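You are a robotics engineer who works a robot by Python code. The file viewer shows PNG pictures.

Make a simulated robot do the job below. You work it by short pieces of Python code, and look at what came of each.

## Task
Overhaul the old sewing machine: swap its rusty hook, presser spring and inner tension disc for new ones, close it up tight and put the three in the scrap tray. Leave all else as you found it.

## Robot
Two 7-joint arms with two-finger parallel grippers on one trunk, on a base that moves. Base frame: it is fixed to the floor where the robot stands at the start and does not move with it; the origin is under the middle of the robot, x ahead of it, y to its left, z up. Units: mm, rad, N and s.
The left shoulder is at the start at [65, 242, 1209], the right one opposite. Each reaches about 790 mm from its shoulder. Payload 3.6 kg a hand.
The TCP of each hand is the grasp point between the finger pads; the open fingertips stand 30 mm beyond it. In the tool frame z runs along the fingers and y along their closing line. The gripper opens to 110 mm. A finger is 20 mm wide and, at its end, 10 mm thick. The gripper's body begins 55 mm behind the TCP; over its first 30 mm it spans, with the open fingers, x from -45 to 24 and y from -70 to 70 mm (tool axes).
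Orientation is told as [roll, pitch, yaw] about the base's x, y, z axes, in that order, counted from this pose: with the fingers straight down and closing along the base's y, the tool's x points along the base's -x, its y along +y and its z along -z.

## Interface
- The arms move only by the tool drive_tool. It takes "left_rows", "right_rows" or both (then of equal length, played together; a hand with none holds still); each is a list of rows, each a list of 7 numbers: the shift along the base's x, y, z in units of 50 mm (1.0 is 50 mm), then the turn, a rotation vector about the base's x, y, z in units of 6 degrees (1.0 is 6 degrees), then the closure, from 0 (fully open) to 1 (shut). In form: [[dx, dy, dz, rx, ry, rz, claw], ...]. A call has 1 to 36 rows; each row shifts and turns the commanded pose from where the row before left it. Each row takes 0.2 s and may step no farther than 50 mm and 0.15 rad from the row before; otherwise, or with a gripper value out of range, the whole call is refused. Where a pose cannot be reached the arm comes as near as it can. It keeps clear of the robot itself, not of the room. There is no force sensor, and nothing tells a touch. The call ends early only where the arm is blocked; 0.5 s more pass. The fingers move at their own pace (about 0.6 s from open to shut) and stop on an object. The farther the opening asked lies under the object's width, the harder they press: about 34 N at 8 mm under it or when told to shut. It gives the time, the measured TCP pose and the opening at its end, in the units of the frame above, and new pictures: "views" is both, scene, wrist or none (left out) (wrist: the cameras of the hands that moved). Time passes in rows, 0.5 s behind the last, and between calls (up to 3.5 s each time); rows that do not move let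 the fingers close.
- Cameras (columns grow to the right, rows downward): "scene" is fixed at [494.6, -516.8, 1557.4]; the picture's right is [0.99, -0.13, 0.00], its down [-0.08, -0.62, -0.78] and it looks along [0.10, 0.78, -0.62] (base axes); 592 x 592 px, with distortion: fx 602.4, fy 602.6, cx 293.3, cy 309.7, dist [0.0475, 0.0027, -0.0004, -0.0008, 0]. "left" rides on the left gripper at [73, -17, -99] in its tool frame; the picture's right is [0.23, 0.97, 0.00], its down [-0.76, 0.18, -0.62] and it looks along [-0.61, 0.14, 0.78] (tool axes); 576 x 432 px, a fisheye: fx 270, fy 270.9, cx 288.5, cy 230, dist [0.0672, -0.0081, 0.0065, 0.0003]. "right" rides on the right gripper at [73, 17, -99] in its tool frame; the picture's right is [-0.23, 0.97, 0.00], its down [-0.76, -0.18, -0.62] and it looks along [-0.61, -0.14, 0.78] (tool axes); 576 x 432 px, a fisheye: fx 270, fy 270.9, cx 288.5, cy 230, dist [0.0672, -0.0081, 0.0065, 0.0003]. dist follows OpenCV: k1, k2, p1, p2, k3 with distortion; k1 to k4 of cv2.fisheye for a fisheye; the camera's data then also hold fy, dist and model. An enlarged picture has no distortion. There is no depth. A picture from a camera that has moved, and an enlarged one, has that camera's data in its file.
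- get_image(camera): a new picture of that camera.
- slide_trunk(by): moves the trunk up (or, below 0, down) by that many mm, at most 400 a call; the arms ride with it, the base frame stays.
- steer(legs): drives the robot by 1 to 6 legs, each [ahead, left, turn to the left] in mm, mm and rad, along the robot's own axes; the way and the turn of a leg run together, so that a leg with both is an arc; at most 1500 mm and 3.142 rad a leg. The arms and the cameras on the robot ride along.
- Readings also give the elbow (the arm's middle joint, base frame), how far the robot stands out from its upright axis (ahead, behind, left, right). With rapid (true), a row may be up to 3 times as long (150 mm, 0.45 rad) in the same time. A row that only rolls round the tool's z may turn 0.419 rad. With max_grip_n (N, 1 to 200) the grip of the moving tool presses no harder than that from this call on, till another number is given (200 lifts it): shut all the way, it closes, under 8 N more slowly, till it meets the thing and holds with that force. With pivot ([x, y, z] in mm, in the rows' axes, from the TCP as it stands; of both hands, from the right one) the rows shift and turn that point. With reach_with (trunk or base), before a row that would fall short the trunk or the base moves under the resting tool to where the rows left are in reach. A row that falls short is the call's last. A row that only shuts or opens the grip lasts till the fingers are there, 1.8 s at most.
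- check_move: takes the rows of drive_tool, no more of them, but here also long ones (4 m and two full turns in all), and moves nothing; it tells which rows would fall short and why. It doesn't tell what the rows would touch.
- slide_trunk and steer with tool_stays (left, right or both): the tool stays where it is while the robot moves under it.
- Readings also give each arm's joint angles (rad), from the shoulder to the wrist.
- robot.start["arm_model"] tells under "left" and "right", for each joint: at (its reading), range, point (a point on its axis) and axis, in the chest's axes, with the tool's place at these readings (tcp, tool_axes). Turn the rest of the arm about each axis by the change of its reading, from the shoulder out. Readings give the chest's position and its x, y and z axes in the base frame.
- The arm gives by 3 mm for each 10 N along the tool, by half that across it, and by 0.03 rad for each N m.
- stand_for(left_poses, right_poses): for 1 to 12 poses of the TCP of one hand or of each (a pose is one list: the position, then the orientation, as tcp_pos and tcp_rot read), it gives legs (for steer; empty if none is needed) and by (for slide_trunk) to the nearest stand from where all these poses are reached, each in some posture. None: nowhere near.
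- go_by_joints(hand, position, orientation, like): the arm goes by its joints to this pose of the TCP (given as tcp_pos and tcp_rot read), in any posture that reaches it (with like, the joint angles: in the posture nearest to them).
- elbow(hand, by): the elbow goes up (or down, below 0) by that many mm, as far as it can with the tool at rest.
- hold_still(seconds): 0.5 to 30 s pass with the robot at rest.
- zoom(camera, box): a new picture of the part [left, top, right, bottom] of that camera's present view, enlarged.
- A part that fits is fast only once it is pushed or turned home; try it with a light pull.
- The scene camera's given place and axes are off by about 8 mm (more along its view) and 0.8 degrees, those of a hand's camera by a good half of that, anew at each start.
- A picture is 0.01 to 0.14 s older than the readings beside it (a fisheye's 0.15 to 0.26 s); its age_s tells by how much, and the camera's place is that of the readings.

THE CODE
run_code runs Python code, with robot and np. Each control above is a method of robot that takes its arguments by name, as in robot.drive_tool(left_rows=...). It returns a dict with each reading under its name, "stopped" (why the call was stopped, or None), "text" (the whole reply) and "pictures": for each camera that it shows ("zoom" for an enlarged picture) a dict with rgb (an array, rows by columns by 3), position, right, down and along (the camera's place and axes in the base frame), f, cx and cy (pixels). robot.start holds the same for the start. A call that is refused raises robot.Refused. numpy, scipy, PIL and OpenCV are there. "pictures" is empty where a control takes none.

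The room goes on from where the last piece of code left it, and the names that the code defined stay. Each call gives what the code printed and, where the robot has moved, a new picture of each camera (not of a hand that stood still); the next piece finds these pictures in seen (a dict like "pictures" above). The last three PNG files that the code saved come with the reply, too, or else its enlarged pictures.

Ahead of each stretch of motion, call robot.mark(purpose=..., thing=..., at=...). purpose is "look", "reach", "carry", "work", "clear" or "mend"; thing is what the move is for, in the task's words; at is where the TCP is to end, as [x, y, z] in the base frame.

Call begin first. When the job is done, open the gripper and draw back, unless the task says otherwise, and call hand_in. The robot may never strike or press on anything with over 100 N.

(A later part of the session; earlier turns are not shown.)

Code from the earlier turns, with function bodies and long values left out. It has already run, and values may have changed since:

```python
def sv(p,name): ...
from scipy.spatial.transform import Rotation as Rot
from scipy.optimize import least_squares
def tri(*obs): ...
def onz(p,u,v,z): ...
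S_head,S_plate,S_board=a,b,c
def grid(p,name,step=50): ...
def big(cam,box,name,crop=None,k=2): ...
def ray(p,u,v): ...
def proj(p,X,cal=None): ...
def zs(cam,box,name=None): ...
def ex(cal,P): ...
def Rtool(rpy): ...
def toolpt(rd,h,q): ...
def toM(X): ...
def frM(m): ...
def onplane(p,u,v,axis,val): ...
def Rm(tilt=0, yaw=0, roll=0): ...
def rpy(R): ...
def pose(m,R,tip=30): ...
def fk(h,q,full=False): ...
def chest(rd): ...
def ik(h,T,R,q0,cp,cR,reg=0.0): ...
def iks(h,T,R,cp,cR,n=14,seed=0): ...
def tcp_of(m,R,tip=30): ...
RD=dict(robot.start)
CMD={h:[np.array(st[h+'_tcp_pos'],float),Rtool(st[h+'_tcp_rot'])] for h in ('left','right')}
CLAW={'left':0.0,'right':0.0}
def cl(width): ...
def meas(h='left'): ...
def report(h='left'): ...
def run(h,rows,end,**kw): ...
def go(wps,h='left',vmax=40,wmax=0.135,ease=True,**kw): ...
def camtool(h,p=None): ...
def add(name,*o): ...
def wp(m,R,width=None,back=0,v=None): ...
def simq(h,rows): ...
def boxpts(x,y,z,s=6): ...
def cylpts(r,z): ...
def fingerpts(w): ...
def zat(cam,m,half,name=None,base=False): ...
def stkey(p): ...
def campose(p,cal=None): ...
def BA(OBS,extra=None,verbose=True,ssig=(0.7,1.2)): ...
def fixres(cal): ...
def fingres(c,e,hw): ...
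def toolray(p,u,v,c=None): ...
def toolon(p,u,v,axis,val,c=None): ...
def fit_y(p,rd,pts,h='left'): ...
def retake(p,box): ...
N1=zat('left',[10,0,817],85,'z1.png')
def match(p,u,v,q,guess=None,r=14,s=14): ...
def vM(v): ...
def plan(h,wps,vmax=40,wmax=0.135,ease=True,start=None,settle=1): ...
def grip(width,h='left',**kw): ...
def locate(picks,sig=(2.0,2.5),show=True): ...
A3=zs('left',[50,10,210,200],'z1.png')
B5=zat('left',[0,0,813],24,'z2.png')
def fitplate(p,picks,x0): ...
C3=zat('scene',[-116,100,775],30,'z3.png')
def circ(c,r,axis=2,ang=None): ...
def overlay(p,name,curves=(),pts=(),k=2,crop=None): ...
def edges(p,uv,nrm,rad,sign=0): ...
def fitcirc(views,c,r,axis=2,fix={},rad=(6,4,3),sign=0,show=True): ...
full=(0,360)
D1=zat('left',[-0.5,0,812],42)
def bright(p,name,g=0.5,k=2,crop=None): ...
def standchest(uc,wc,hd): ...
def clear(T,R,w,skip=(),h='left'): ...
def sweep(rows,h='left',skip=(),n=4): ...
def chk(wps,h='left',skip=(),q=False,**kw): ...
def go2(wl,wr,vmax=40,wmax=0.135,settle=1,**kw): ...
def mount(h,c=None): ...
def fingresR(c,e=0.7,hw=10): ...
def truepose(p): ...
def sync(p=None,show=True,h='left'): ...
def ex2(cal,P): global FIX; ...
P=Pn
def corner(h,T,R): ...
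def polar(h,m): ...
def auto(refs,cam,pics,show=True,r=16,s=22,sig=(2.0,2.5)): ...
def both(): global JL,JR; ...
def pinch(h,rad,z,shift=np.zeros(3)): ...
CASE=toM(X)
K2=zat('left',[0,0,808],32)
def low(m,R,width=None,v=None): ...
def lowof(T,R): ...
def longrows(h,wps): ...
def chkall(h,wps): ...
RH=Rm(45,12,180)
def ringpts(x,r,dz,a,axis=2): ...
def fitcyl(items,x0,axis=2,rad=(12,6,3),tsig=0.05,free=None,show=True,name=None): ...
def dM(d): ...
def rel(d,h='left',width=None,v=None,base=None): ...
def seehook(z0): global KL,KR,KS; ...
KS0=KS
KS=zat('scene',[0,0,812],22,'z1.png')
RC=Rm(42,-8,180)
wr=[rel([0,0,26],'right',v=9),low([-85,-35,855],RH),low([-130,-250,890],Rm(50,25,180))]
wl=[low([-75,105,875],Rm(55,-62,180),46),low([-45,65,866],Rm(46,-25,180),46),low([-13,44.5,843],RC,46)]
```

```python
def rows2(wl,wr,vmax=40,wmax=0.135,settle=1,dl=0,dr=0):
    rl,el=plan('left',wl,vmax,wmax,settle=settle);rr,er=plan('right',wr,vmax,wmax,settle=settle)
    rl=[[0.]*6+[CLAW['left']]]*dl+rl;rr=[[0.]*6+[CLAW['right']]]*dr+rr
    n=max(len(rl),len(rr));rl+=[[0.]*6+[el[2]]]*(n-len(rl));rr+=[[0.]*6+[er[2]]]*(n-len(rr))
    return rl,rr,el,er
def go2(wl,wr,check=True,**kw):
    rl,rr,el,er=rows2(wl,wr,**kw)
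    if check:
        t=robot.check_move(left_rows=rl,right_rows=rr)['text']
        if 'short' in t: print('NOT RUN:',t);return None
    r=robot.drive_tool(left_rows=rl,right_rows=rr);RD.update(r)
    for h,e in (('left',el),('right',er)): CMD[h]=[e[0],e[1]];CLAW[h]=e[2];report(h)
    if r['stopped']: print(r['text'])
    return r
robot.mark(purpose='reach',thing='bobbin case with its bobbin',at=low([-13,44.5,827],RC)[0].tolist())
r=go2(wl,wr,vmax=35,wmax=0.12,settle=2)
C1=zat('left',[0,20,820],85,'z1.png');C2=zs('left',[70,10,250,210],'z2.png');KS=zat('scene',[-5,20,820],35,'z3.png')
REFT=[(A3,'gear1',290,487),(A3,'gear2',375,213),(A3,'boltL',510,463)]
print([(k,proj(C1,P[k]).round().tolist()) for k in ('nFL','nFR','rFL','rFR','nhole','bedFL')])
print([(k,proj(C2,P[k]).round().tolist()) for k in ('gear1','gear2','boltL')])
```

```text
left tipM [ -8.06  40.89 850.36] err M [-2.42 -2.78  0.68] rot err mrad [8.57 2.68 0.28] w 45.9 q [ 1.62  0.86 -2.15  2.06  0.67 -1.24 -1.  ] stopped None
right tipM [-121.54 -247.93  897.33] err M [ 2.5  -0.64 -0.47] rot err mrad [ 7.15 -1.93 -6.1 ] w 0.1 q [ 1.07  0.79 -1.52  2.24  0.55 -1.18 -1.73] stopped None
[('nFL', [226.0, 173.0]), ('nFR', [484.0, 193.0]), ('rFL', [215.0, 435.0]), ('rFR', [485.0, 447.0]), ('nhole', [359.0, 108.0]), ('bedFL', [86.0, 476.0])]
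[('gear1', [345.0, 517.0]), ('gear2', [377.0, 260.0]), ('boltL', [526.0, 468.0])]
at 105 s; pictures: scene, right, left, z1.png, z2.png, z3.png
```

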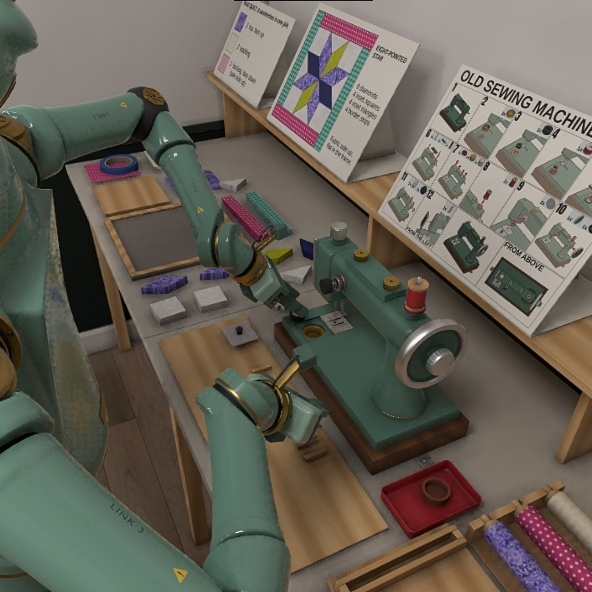

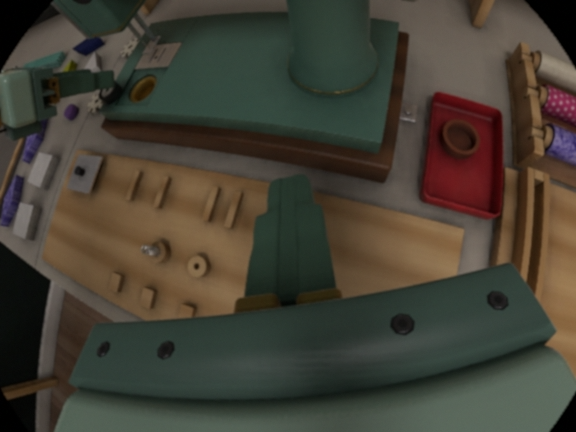

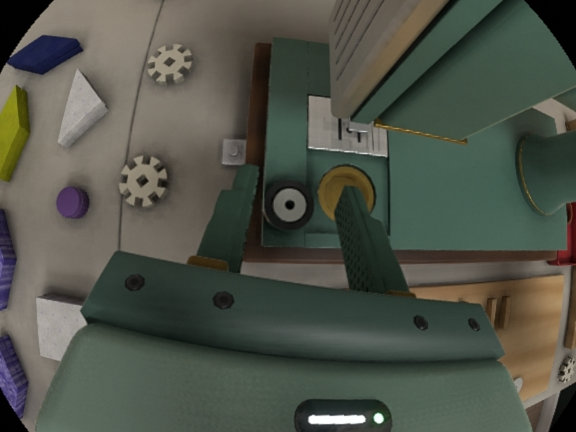

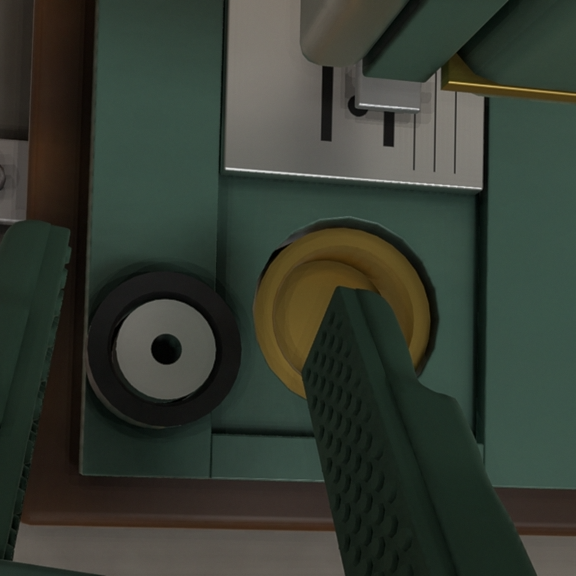

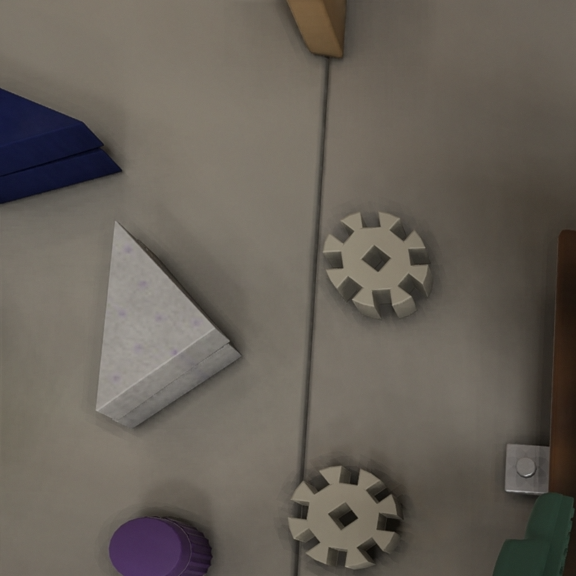

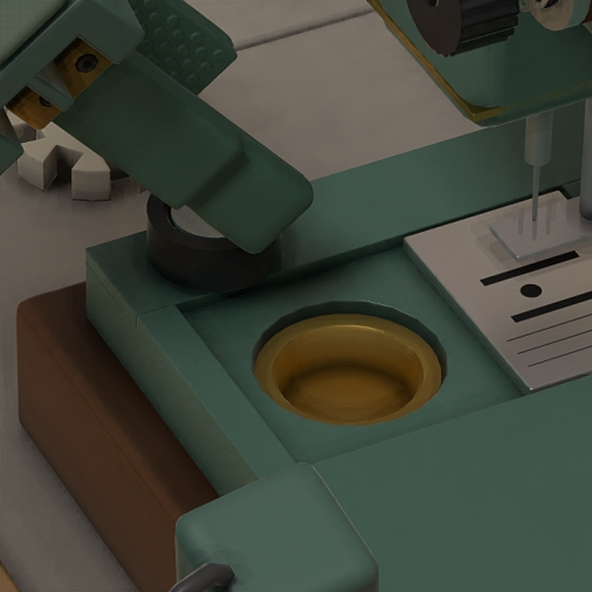

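```python
pk=[(C1,'nFL',225,169),(C1,'nFR',482,189),(C1,'rFL',213,433),(C1,'rFR',483,445),(C1,'bedFL',83,473),(C2,'gear1',343,517),(C2,'gear2',376,259),(C2,'boltL',526,467)]
c_=locate(pk);REFT=[(p,n,u,v) for p,n,u,v in pk]
x=fitcirc([(C1,full)],[CASE[0],CASE[1],832.1],15.65,fix={2:832.1});print(lowof(*c_))
CMD['left']=[c_[0],c_[1]]
r=go([low([x[0],x[1],835],RC),low([x[0],x[1],826.8],RC,v=4)],vmax=6,settle=0)
r=grip(0)
robot.mark(purpose='carry',thing='bobbin case with its bobbin',at=low([-0.45,0.1,815.5],RC)[0].tolist())
r=go([low([x[0],x[1],834],RC,v=5),low([-2,8,834],RC),low([-0.45,0.1,824],RC,v=5)],vmax=12,settle=2)
def seetop(m,half=85):
    global C1,C2
    C1=zat('left',m,half,'z1.png');C2=zs('left',[40,10,230,210])
    return auto(REFT,'left',[C1,C2])
c_=seetop([0,5,820]);print(lowof(*c_))
KS=zat('scene',[0,0,820],25,'z2.png');KR=zat('right',[0,0,820],25,'z3.png')
```

```text
station [ 0.46  0.68  0.33  0.54 -0.16  0.5 ] res [-0.7  0.6  0.3  0.4 -0.1 -0.2  0.2 -0.7  0.3  0.6  0.4 -0.8  0.1 -0.3 -0.6 -0.1]
left cam-based tip [ -7.89  42.61 851.21] minus cmd [-2.26 -1.02  1.54] rot [ 8.06 -0.35 -0.66]
centre [-12.86  44.88 832.1 ] dia 31.41 rms 0.16
[-15.25  43.71 844.53]
left tipM [ -6.08  42.29 833.12] err M [-0.62 -1.5  -0.42] rot err mrad [-1.81 -2.35  0.24] w 45.9 q [ 1.57  0.85 -2.15  2.01  0.61 -1.2  -0.99] stopped None
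left tipM [ -6.49  41.9  833.64] err M [-1.03 -1.78  0.08] rot err mrad [-5.26 -4.05 -1.11] w 29.5 q [ 1.57  0.85 -2.15  2.01  0.61 -1.2  -0.99] stopped None
left tipM [  7.    -1.95 830.76] err M [ 0.01 -0.96 -0.02] rot err mrad [-1.43 -4.31  0.24] w 29.5 q [ 1.54  0.71 -2.1   1.92  0.69 -1.25 -0.96] stopped None
[('nFL', np.float64(168.7), np.float64(123.1)), ('nFR', np.float64(485.0), np.float64(146.4)), ('gear1', np.float64(345.4), np.float64(553.0)), ('gear2', np.float64(370.6), np.float64(381.1))]
station [-2.01  1.58 -0.62 -0.04  0.01  1.96] res [-0.9  0.2  0.5  0.3  0.3 -0.7  0.3 -0.4]
left cam-based tip [  7.27  -0.45 831.5 ] minus cmd [0.26 0.6  0.7 ] rot [-4.05 -4.59 -0.99]
[ -0.06   0.57 824.77]
at 110 s; pictures: scene, left, z1.png, z2.png, z3.png
```

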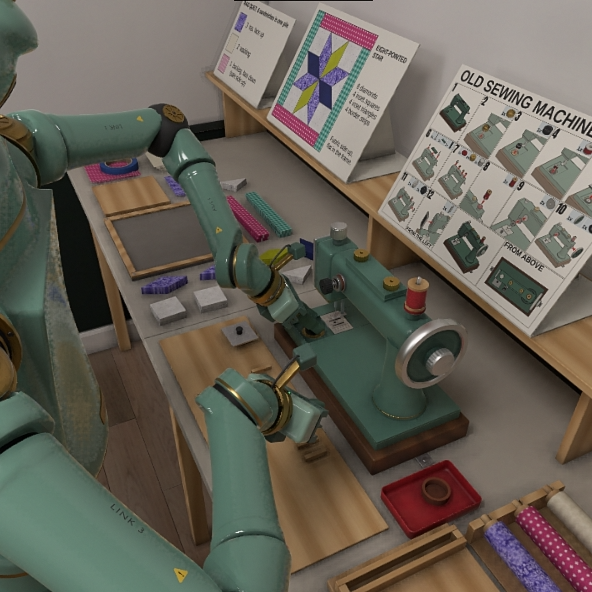

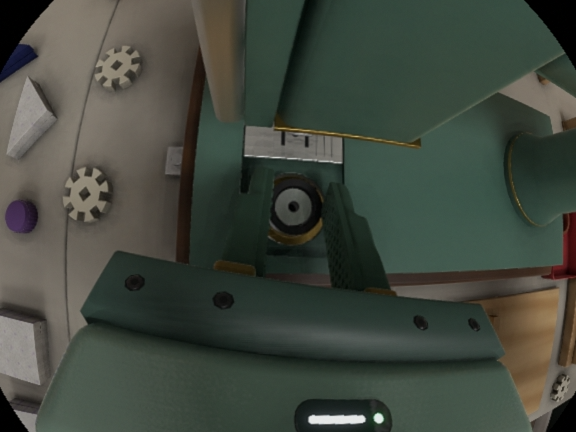

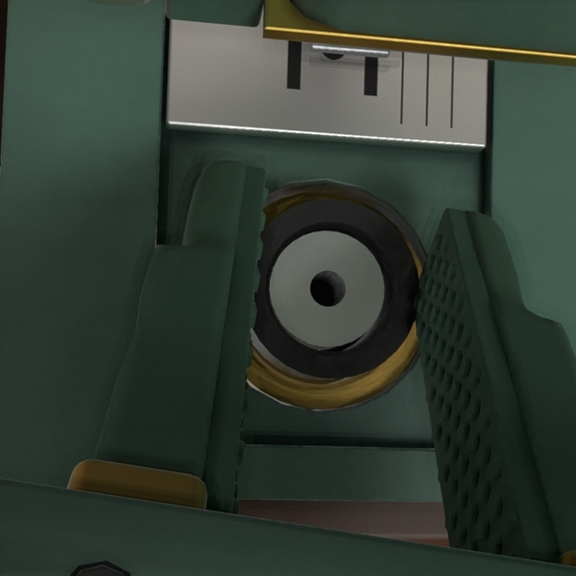

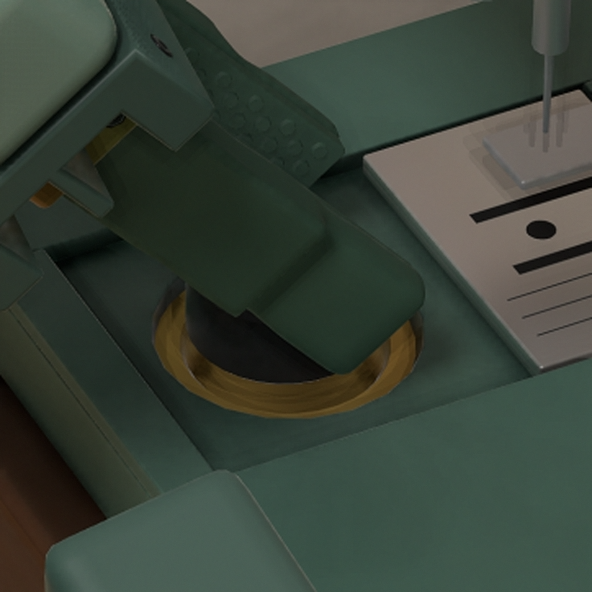

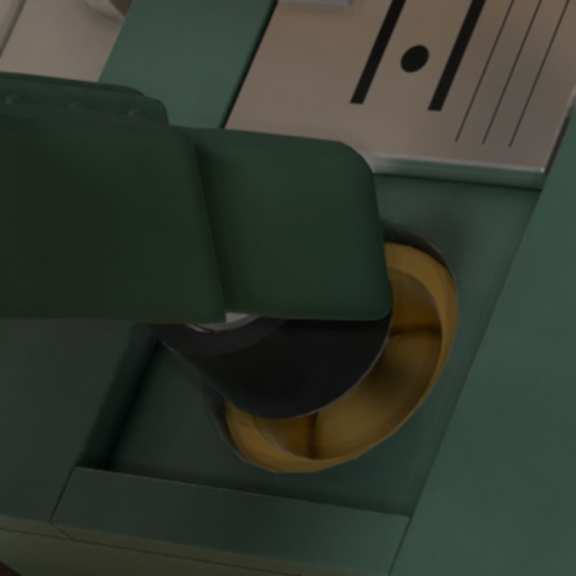

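```python
x=fitcyl([(C1,15.65,0,[(-60,45),(130,230)]),(KS,15.65,-12.3,(160,235))],[-0.3,0.5,829.6,0,0],name=1,free=[0,1,2])
fitcirc([(C1,[(-40,30),(140,225)])],[-0.45,0.1,814.2],22.2,fix={2:814.2})
fitcirc([(C1,full)],[x[0],x[1],x[2]-0.7],10.2,fix={2:x[2]-0.7})
```

```text
centre [ -1.08   0.72 828.08] tilt deg [0. 0.] more [] median px 0.5
centre [ -0.07   0.22 814.2 ] dia 44.18 rms 0.58
centre [ -0.81   1.52 827.38] dia 20.81 rms 0.25
at 110 s; pictures: z1.png, z2.png
```

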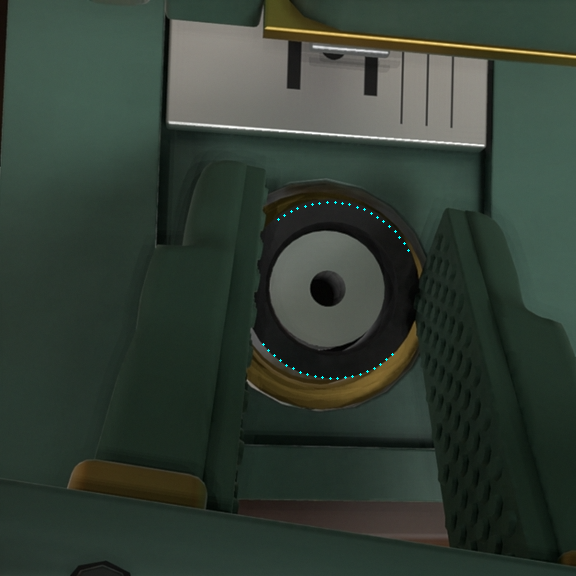

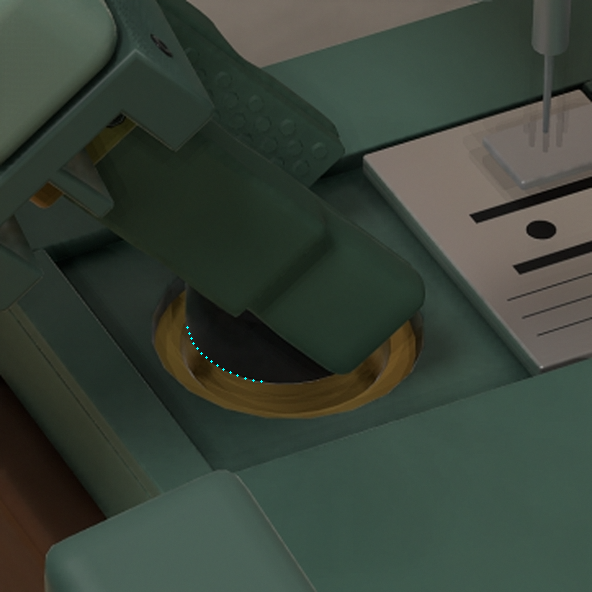

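```python
r=go([rel([0.8,-0.55,-2.5],v=2.5),rel([0.8,-0.55,-9.4],v=2.5)],ease=False,settle=0)
KS=zat('scene',[0,0,815],22,'z2.png')
r=grip(36)
r=robot.hold_still(seconds=0.5);RD.update(r)
c_=seetop([0,0,813],60);print(lowof(*c_))
KS2=zat('scene',[0,0,815],22,'z3.png')
print(fitcirc([(C1,full)],[-0.45,0.1,812.4],10.2,fix={3:10.2}))
```

```text
left tipM [  8.06  -2.84 822.16] err M [ 0.27 -1.3   0.78] rot err mrad [-1.43 -4.31  0.24] w 29.5 q [ 1.52  0.7  -2.1   1.9   0.67 -1.24 -0.95] stopped None
left tipM [  6.94  -1.17 821.16] err M [-0.85  0.35 -0.22] rot err mrad [ 0.03 -4.03 -0.42] w 35.9 q [ 1.52  0.7  -2.1   1.9   0.67 -1.24 -0.95] stopped None
[('nFL', np.float64(49.7), np.float64(23.3)), ('nFR', np.float64(544.2), np.float64(61.1)), ('gear1', np.float64(332.2), np.float64(550.0)), ('gear2', np.float64(359.3), np.float64(368.5))]
station [-0.53  0.5   0.57  0.06  0.79  2.55] res [-0.7  0.2  0.4  0.2  0.4 -0.9  0.5 -0.4]
left cam-based tip [  7.35  -1.15 821.09] minus cmd [-0.46  0.41 -0.31] rot [-2.79 -4.72 -0.8 ]
[  0.02  -0.13 814.36]
centre [ -1.07   0.32 813.17] dia 20.4 rms 0.22
[ -1.07   0.32 813.17  10.2 ]
at 112 s; pictures: scene, left, z2.png, z1.png, z3.png
```

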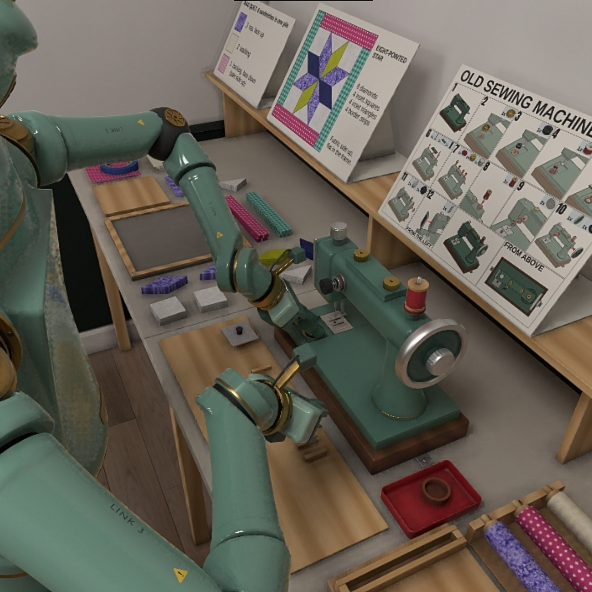

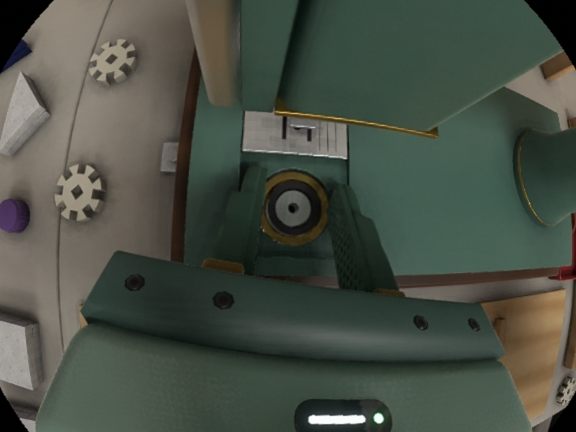

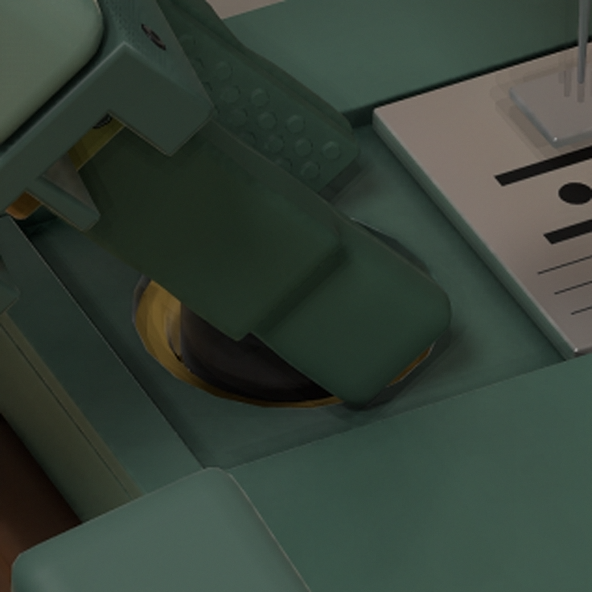

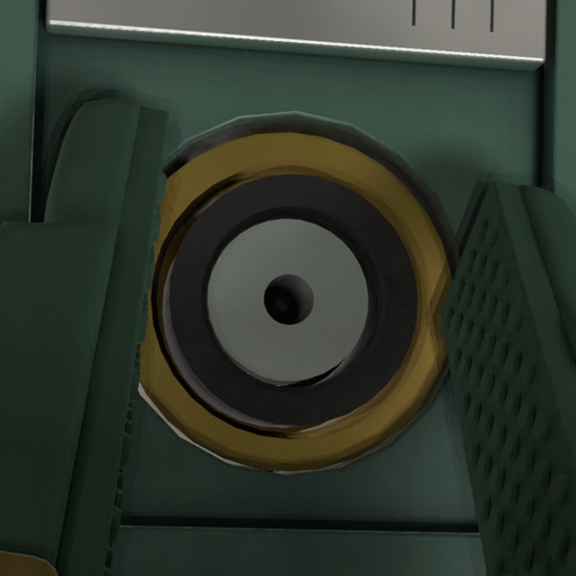

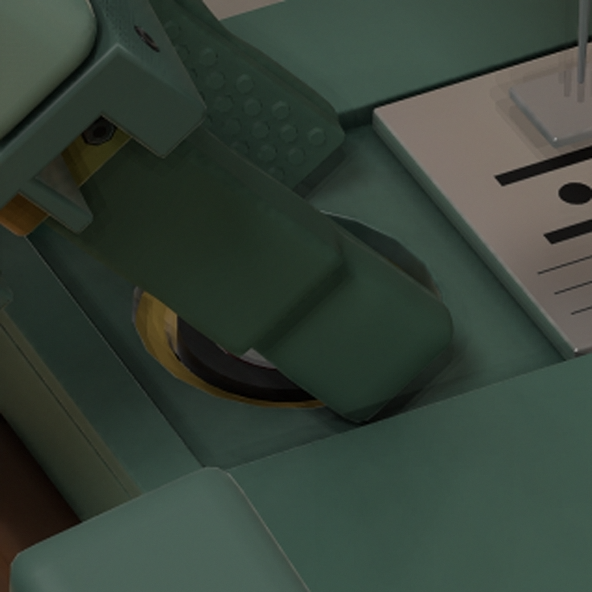

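```python
robot.mark(purpose='work',thing='bobbin case with its bobbin',at=low([-0.6,0.2,809.5],RC)[0].tolist())
r=go([low([-0.6,0,819],RC)],vmax=5,settle=0)
r=go([low([-0.6,0,819],RC,0),low([-0.6,0,819.1],RC,0,v=0.05),low([-0.6,0,809.3],RC,0,v=3)],ease=False)
RP=Rm(42,-8,180)
x=fitplate(C3,[(C3,'FR',225,425),(C3,'BR',477,341),(C3,'FL',108,250),(C3,'BL',353,174)],[-116,100,775.2]) if False else None
KS=zat('scene',[-116,100,778],30,'z2.png')
robot.mark(purpose='reach',thing='slide plate',at=wp([-111,101,784],RP)[0].tolist())
r=go([low([-0.6,0,826],RC,0,v=10),low([-55,35,848],RC,28),wp([-118,101,815],RP,28),wp([-114,101,801],RP,28,v=12)],vmax=30,settle=2)
C1=zat('left',[-116,100,778],85,'z1.png');C2=zs('left',[150,0,400,130],'z3.png');KS2=zat('scene',[0,0,813],14)
print([(k,proj(C2,P[k]).round().tolist()) for k in ('gear1','boltL','boardBL')]);print(proj(C1,P['boardBL']))
fitcirc([(KS2,full)],[-0.6,0.2,812.4],10.2,fix={2:812.4});fitcirc([(KS2,(-20,130))],[-0.6,0.2,813],15.65,fix={2:813.1,3:15.65})
```

```text
left tipM [  6.72  -2.65 826.52] err M [-0.07 -1.52  0.78] rot err mrad [-3.99 -2.78  0.23] w 35.9 q [ 1.53  0.7  -2.1   1.91  0.68 -1.25 -0.96] stopped None
left tipM [  6.42  -2.27 819.  ] err M [-0.45 -1.07  2.88] rot err mrad [-3.95 -6.85 -1.45] w 0.0 q [ 1.51  0.7  -2.1   1.89  0.65 -1.24 -0.95] stopped None
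left tipM [-113.07  100.77  800.82] err M [ 0.9  -0.11 -0.22] rot err mrad [-4.   -2.78 -0.77] w 28.1 q [ 1.29  1.1  -2.14  2.26  0.28 -1.34 -0.87] stopped None
[('gear1', [164.0, 259.0]), ('boltL', [364.0, 230.0]), ('boardBL', [161.0, 497.0])]
[-24.62 110.96]
centre [ -1.02  -0.23 812.4 ] dia 20.49 rms 0.19
centre [ -0.91  -0.84 813.1 ] dia 31.3 rms 0.59
at 117 s; pictures: scene, left, z2.png, z1.png, z3.png
```

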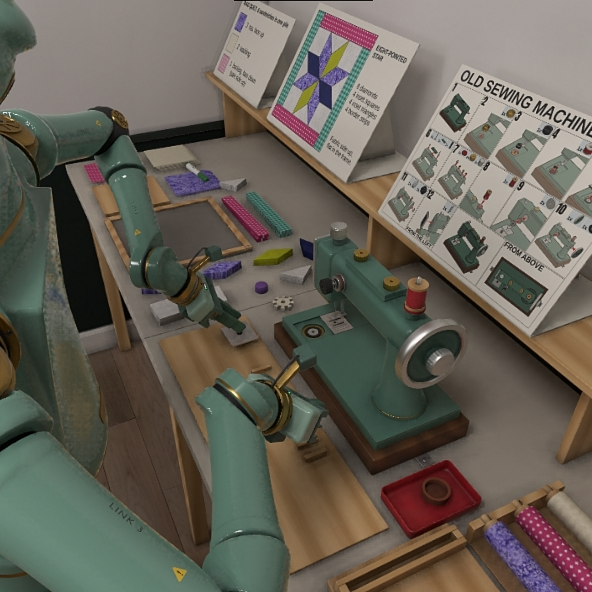

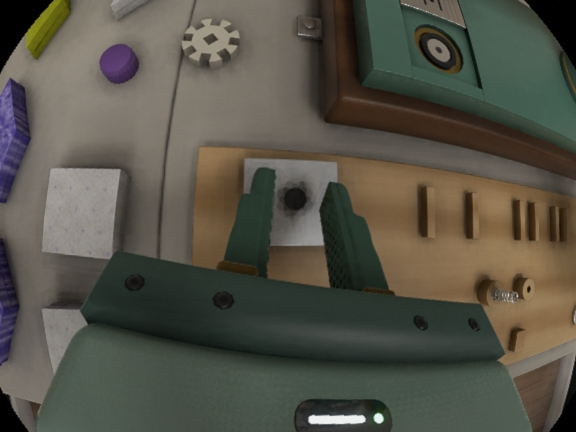

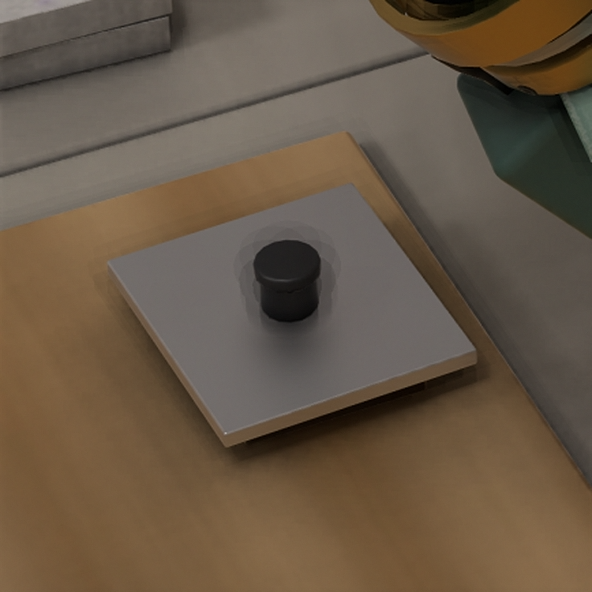

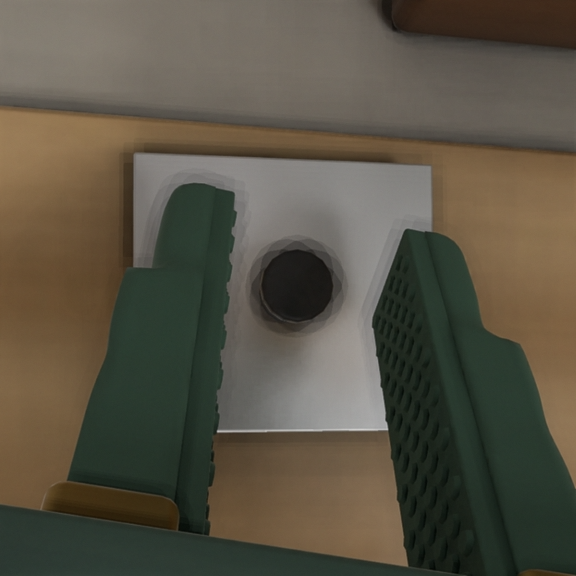

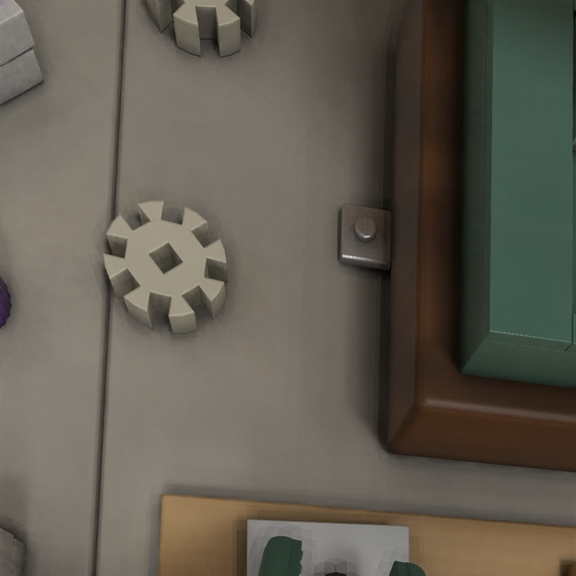

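```python
c_=locate([(C2,'gear1',165,258),(C2,'boltL',365,228),(C2,'boardBL',163,495),(C2,'bedFL',490,332)])
xp=fitplate(C1,[(C1,'BL',134,154),(C1,'BR',431,167),(KS,'FR',225,434),(KS,'BR',477,351),(KS,'FL',107,264),(KS,'BL',352,184)],[-116,100,775.2])
CMD['left']=[c_[0],c_[1]]
dy=np.array([np.cos(np.radians(-8)),np.sin(np.radians(-8)),0])
g=xp[:3]+5.5*dy+[0,0,9.0]
r=go([wp(g+[0,0,6],RP),wp(g,RP,v=4)],vmax=7,settle=0)
r=grip(0)
yaw2=-8-np.degrees(xp[5]);RP2=Rm(42,yaw2,180);dy2=np.array([np.cos(np.radians(yaw2)),np.sin(np.radians(yaw2)),0])
g2=np.array([0,0,818.2])+5.5*dy2+[0,0,9.0]
robot.mark(purpose='carry',thing='slide plate',at=wp(g2,RP2)[0].tolist())
wl=[wp(g+[0,0,15],RP,v=10),wp([-85,60,845],RP2),wp([-25,8,848],RP2),wp(g2+[0,0,7],RP2,v=10)]
if chk(wl,skip=('plate','case'),vmax=25): r=go(wl,vmax=25,settle=2)
c_=seetop([3,0,822],95);KS=zat('scene',[0,0,822],28,'z2.png');KR=zat('right',[0,0,822],32,'z3.png')
```

```text
station [-0.39  0.5  -0.28 -0.74 -0.04  0.43] res [ 0.5 -0.3  0.1  0.4 -0.5  0.4 -0.1 -0.3]
left cam-based tip [-113.41  100.31  800.45] minus cmd [ 0.59 -0.59 -0.57] rot [-4.   -0.27 -0.48]
plate top centre [-116.4    99.8   775.48] deg [-0.39 -0.13  1.98] [-0.1  2.1 -0.3  0.4 -0.4  0.9  0.7 -1.1  0.4 -0.9  1.7 -0.1 -0.3 -0.1]
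left tipM [-111.02   98.9   783.66] err M [-0.14  0.   -0.9 ] rot err mrad [-2.89 -4.6  -2.1 ] w 28.1 q [ 1.25  1.07 -2.14  2.2   0.25 -1.32 -0.85] stopped None
left tipM [-111.63   99.57  786.42] err M [-0.74  0.42  1.9 ] rot err mrad [-1.07 -2.21  7.91] w 12.8 q [ 1.25  1.07 -2.13  2.21  0.26 -1.33 -0.85] stopped None
13 rows: every row is in reach
clearance [(9.3, ('fing', 'bed'), 12), (20.2, ('cam', 'head'), 12), (22.4, ('fing', 'table'), 1), (26.5, ('fing', 'base'), 12)]
left tipM [  5.72  -1.46 835.8 ] err M [ 0.26 -0.6   1.58] rot err mrad [-2.78 -1.43  8.09] w 12.8 q [ 1.46  0.76 -1.98  1.94  0.69 -1.26 -1.07] stopped None
[('gear1', np.float64(349.5), np.float64(553.0)), ('gear2', np.float64(368.7), np.float64(382.6))]
station [-1.6   2.64 -0.48 -0.68 -0.57 -0.75] res [-0.2  0.2 -0.1  0.1]
left cam-based tip [  3.58  -0.36 834.57] minus cmd [-1.83  0.47  0.39] rot [-2.37  1.75  8.82]
at 121 s; pictures: scene, left, z1.png, z2.png, z3.png
```

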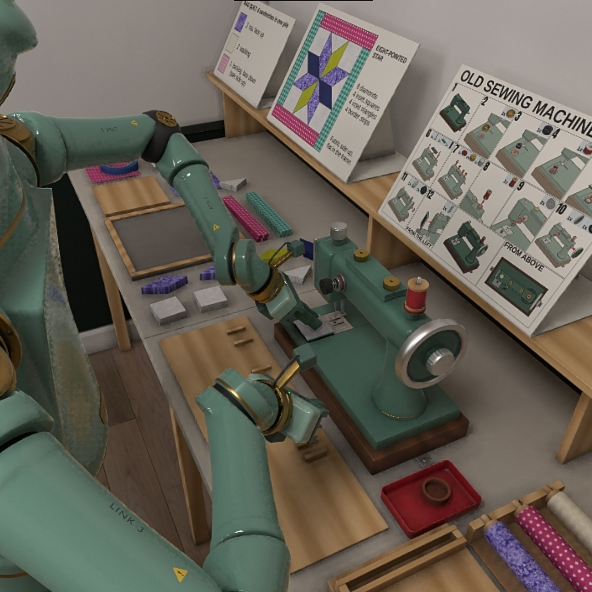

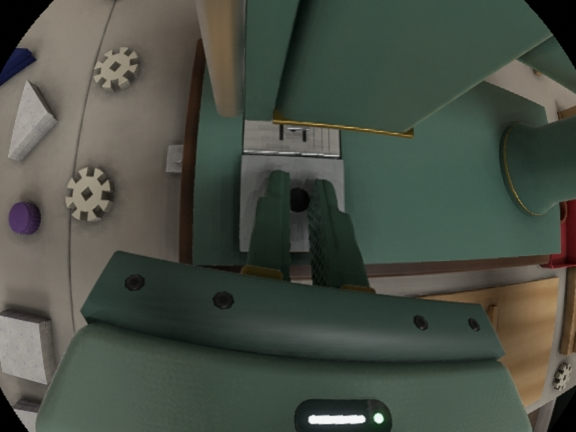

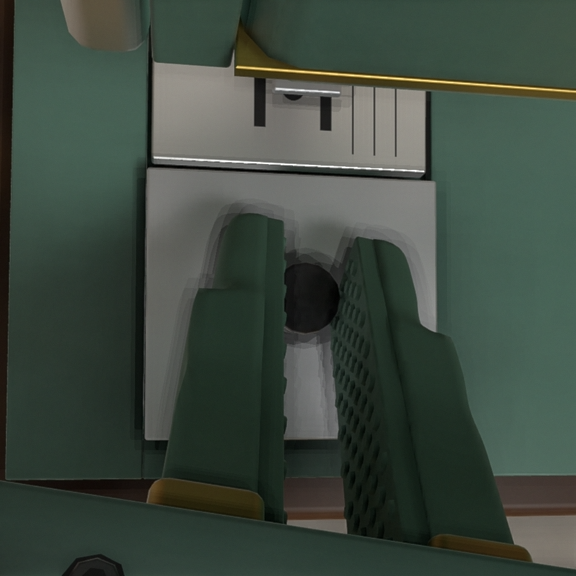

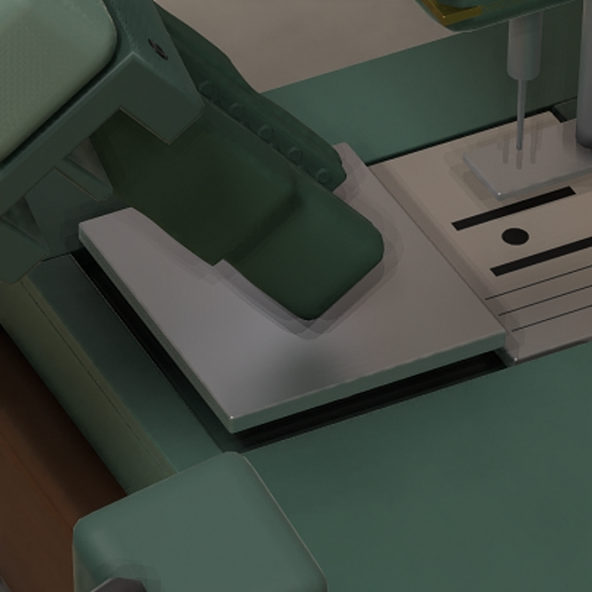

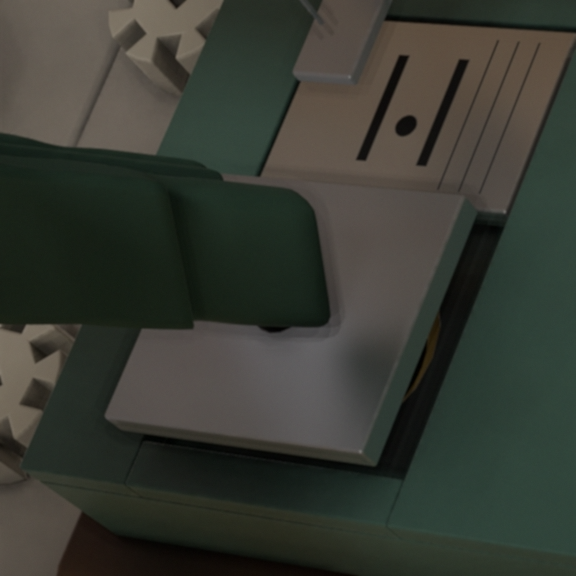

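```python
c_=locate([(C1,'nFL',152,157),(C1,'nFR',425,171),(C1,'bedFL',5,479),(C2,'gear1',349.5,553),(C2,'gear2',368.7,382.6)])
xp=fitplate(C1,[(C1,'BL',147,168),(C1,'BR',436,181),(C1,'FL',145,439),(KS,'FR',232,418),(KS,'BR',506,333),(KS,'FL',78,224),(KS,'BL',345,142)],[0,0,825])
for k in ('pFL','pFR','pBL','pBR','rFL','rFR','nFL','nFR'): print(k,toM(P[k]))
x0=fitplate(S_plate,[(S_plate,'FL',63,290),(S_plate,'FR',170,428),(S_plate,'BR',361,365),(S_plate,'BL',252,233),(N1,'BL',179.3,214.7),(N1,'BR',412.8,269.4),(N1,'FL',139,432),(N1,'FR',379,481)],[0,0,818])
```

```text
station [-1.32  3.7  -0.38  0.24 -1.63  0.94] res [-0.4  0.7  0.2  0.3  0.3 -0.4 -0.3 -0.5 -0.3 -0.5]
left cam-based tip [  2.66  -0.54 834.46] minus cmd [-2.77  0.29  0.27] rot [-1.24  0.59  7.33]
plate top centre [ -1.24  -0.07 825.93] deg [0.14 1.37 0.72] [ 2.2 -5.8 -0.8 -7.6  4.9 -4.2 -3.8  0.8 -3.2  1.2 -4.7 -1.1 -4.4  2.8  0.1  1.2]
pFL [-27.82  30.65 818.21]
pFR [-28.02 -30.86 818.1 ]
pBL [ 27.94  30.67 818.18]
pBR [ 27.79 -30.59 818.18]
rFL [-29.08  31.74 818.1 ]
rFR [-29.55 -31.66 818.18]
nFL [ 29.73  30.78 818.05]
nFR [ 29.8  -30.69 818.19]
plate top centre [ -0.    -0.14 818.06] deg [-0.13 -0.07  0.01] [ 0.7  0.3 -0.9 -0.4  1.   0.6 -0.8 -0.2 -0.5 -0.6  0.5  0.3 -0.1  0.6  0.  -0.5 -0.1 -0.1]
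at 121 s; pictures: none, as the robot has not moved
```

```python
print(proj(KS,P['nhole']),proj(KS,P['nFR']))
d_=locate([(KR,'nhole',406,125),(KR,'nFR',506,215),(KR,'bedFL',22,468),(KR,'rFR',402,478)])
def fitplate(picks,x0):
    Q={'BL':[27.9,30.7,0],'BR':[27.9,-30.7,0],'FL':[-27.9,30.7,0],'FR':[-27.9,-30.7,0]}
    def res(x):
        Rr=Rot.from_rotvec(x[3:]).as_matrix()
        return np.r_[np.concatenate([proj(pp,frM(x[:3]+Rr@np.array(Q[k],float)))-[u,v] for pp,k,u,v in picks]),x[3:5]/0.3]
    s=least_squares(res,np.r_[x0,0,0,0]);print('plate top centre',s.x[:3],'deg',np.degrees(s.x[3:]),s.fun.round(1));return s.x
a1=[(C1,'BL',147,168),(C1,'BR',436,181),(C1,'FL',145,439)];a2=[(KS,'FR',232,418),(KS,'BR',506,333),(KS,'FL',78,224),(KS,'BL',345,142)];a3=[(KR,'FL',105,416),(KR,'FR',365,456),(KR,'BR',467,197)]
fitplate(a2+a3,[0,0,825]);fitplate(a1+a3,[0,0,825]);fitplate(a1+a2+a3,[0,0,825])
C5=zs('left',[225,100,365,240],'z1.png')
```

```text
[515.96 237.49] [514.68 360.38]
station [ 1.58  0.4   1.13 -0.18 -0.14  1.51] res [ 0.7  1.4 -1.3 -2.  -0.3 -1.2  0.9  1.8]
right cam-based tip [-122.25 -247.34  895.66] minus cmd [ 1.79 -0.04 -2.13] rot [ 6.79 -3.02 -6.99]
plate top centre [ -1.19   0.36 825.79] deg [0.55 0.22 0.05] [-7.   2.4 -5.5  0.4 -3.9 -1.9 -2.9 -0.5  5.8 -4.9  3.1 -6.6  4.4 -3.9  0.   0. ]
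plate top centre [ -2.7    0.49 826.21] deg [ 0.84 -0.07  0.15] [ 0.8 -2.  -1.2 -0.2  0.8  1.1  0.3  0.5 -0.5 -0.3 -0.5  0.7  0.  -0. ]
plate top centre [ -1.71   0.13 826.  ] deg [0.5  0.61 0.35] [ 2.2 -5.1 -0.6 -4.6  3.2 -3.3 -7.8  2.4 -7.   1.  -6.3 -1.4 -5.9  0.7  4.1 -3.   2.3 -6.3  3.9 -2.5  0.   0. ]
at 121 s; pictures: z1.png
```

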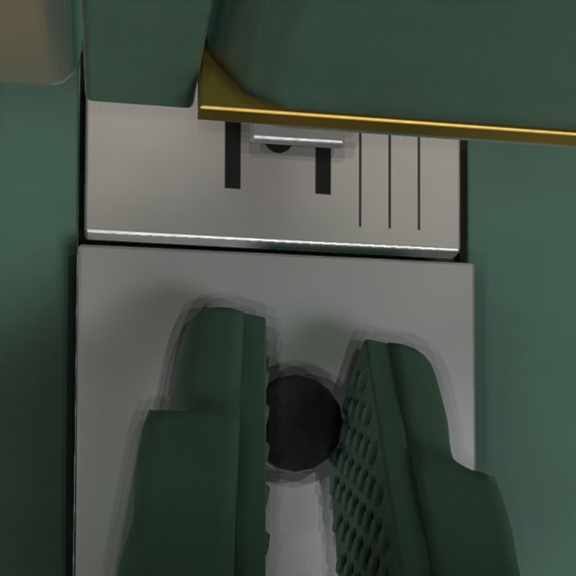

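```python
def still(t=0.5):
    r=robot.hold_still(seconds=t);RD.update(r)
oC1,oKS,oKR=C1,KS,KR
still();report()
c_=seetop([3,0,822],95);KS=zat('scene',[0,0,822],28,'z2.png');KR=zat('right',[0,0,822],32,'z3.png')
def carry(picks,q): return [(q,n,*match(p,u,v,q,r=12,s=18)[:2]) for p,n,u,v in picks]
b1,b2,b3=carry(a1,C1),carry(a2,KS),carry(a3,KR)
st1=carry([(oC1,'nFL',152,157),(oC1,'nFR',425,171),(oC1,'bedFL',5,479)],C1)
print([(n,round(u,1),round(v,1)) for _,n,u,v in b1+b2+b3+st1])
```

```text
left tipM [  5.4   -1.46 835.8 ] err M [-0.05 -0.6   1.58] rot err mrad [-2.78 -1.43  8.09] w 12.8 q [ 1.46  0.76 -1.98  1.94  0.69 -1.26 -1.07] stopped None
[('gear1', np.float64(347.4), np.float64(556.1)), ('gear2', np.float64(366.9), np.float64(385.0))]
station [-0.81  0.41 -0.18 -0.14 -0.29 -0.23] res [-0.  -0.1 -0.1  0.1]
left cam-based tip [  5.48  -1.24 834.42] minus cmd [ 0.06 -0.39  0.24] rot [-3.08  1.25  8.42]
[('BL', 146.7, 171.1), ('BR', 435.4, 184.7), ('FL', 145.3, 442.2), ('FR', 231.2, 419.0), ('BR', 504.8, 333.4), ('FL', 77.0, 225.0), ('BL', 343.8, 142.6), ('FL', 116.6, 408.0), ('FR', 376.4, 447.6), ('BR', 477.4, 190.4), ('nFL', 149.5, 159.1), ('nFR', 423.6, 172.1), ('bedFL', 2.1, 482.0)]
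at 121 s; pictures: scene, z1.png, z2.png, z3.png
```

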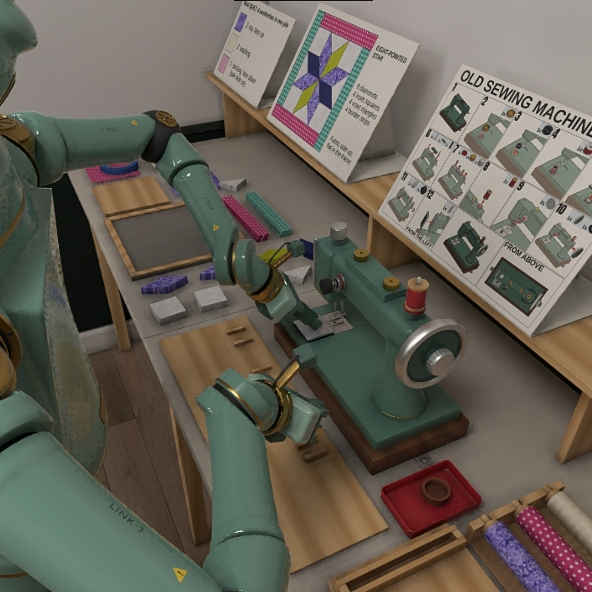

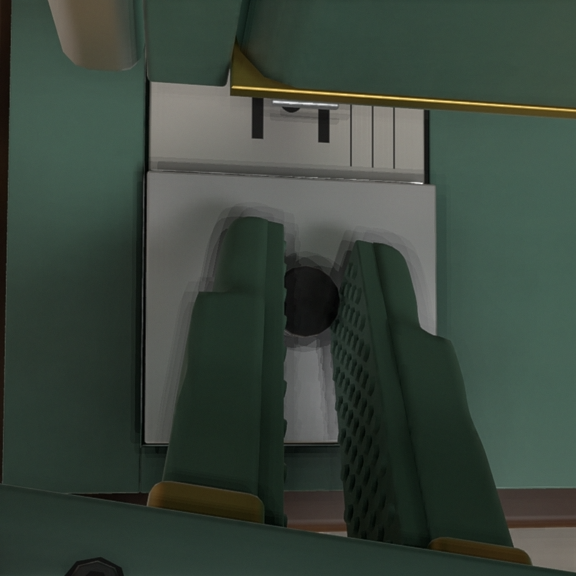

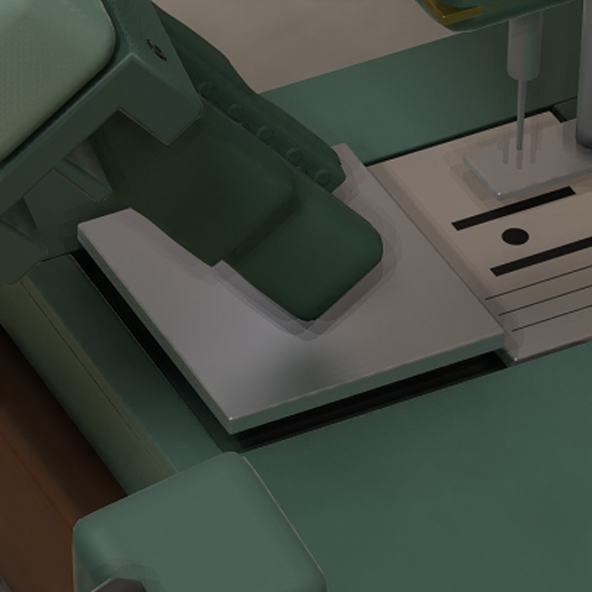

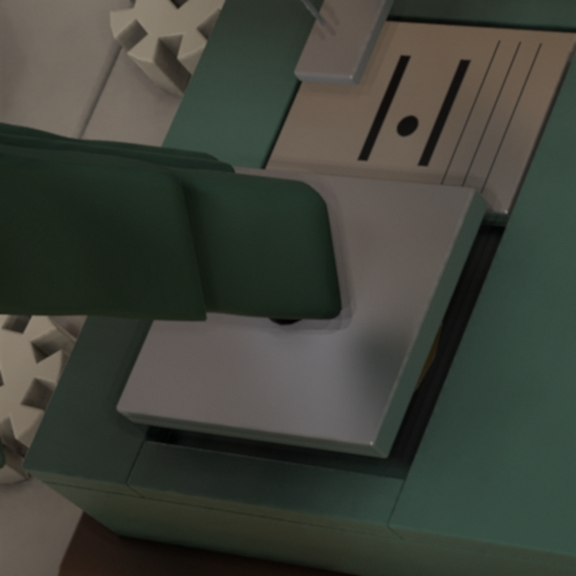

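```python
d_=locate(carry([(oKR,'nhole',406,125),(oKR,'bedFL',22,468),(oKR,'rFR',402,478)],KR),show=False)
fitplate(b2+b3,[0,0,825]);fitplate(b1+b2,[0,0,825]);xp=fitplate(b1+b2+b3,[0,0,825])
```

```text
plate top centre [ -0.04   0.85 824.74] deg [0.77 0.41 0.55] [ 0.2  2.9  0.4  0.8  0.9 -1.4  0.5 -0.3  0.2  1.7 -1.3 -2.  -1.5  0.8  0.   0. ]
plate top centre [ -0.3    0.01 825.67] deg [-0.1   0.02  0.17] [ 0.2  1.8 -1.9  1.7 -0.6  2.9 -0.4  0.7  1.2 -1.9  2.1 -0.5  2.9  0.1 -0.   0. ]
plate top centre [ -0.29  -0.02 825.45] deg [0.62 0.05 0.19] [ 0.3  1.5 -2.8  2.4 -0.4  2.9 -0.2  3.3  1.2  0.8  2.2 -1.1  3.  -0.4  0.6  0.7 -1.7 -1.8 -1.4 -1.3  0.   0. ]
at 121 s; pictures: none, as the robot has not moved
```

```python
robot.mark(purpose='work',thing='slide plate',at=(CMD['left'][0]+[0,0,-11]).tolist())
r=go([rel([0.4,0,-11],v=2.5)],ease=False,settle=0);still()
KS0=zat('scene',[0,0,822],28,'z1.png')
r=go([rel([0,0,4.8],v=2.5)],ease=False,settle=0);still()
KS=zat('scene',[0,0,822],28,'z2.png');C1=zat('left',[3,0,820],95,'z3.png')
print([proj(KS,P[k]) for k in ('pFR','pBR','pFL')])
```

```text
left tipM [  4.96  -0.99 828.52] err M [-1.02 -0.09  5.18] rot err mrad [-1.8  -7.35  7.08] w 12.8 q [ 1.44  0.75 -1.98  1.92  0.66 -1.25 -1.06] stopped None
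left tipM [  4.07  -2.58 828.91] err M [-1.7  -1.76  0.98] rot err mrad [-3.43  2.52  9.1 ] w 12.8 q [ 1.44  0.76 -1.98  1.92  0.67 -1.25 -1.07] stopped None
[array([230.86, 452.3 ]), array([504.7 , 363.18]), array([ 81.3 , 254.88])]
at 124 s; pictures: scene, left, z1.png, z2.png, z3.png
```

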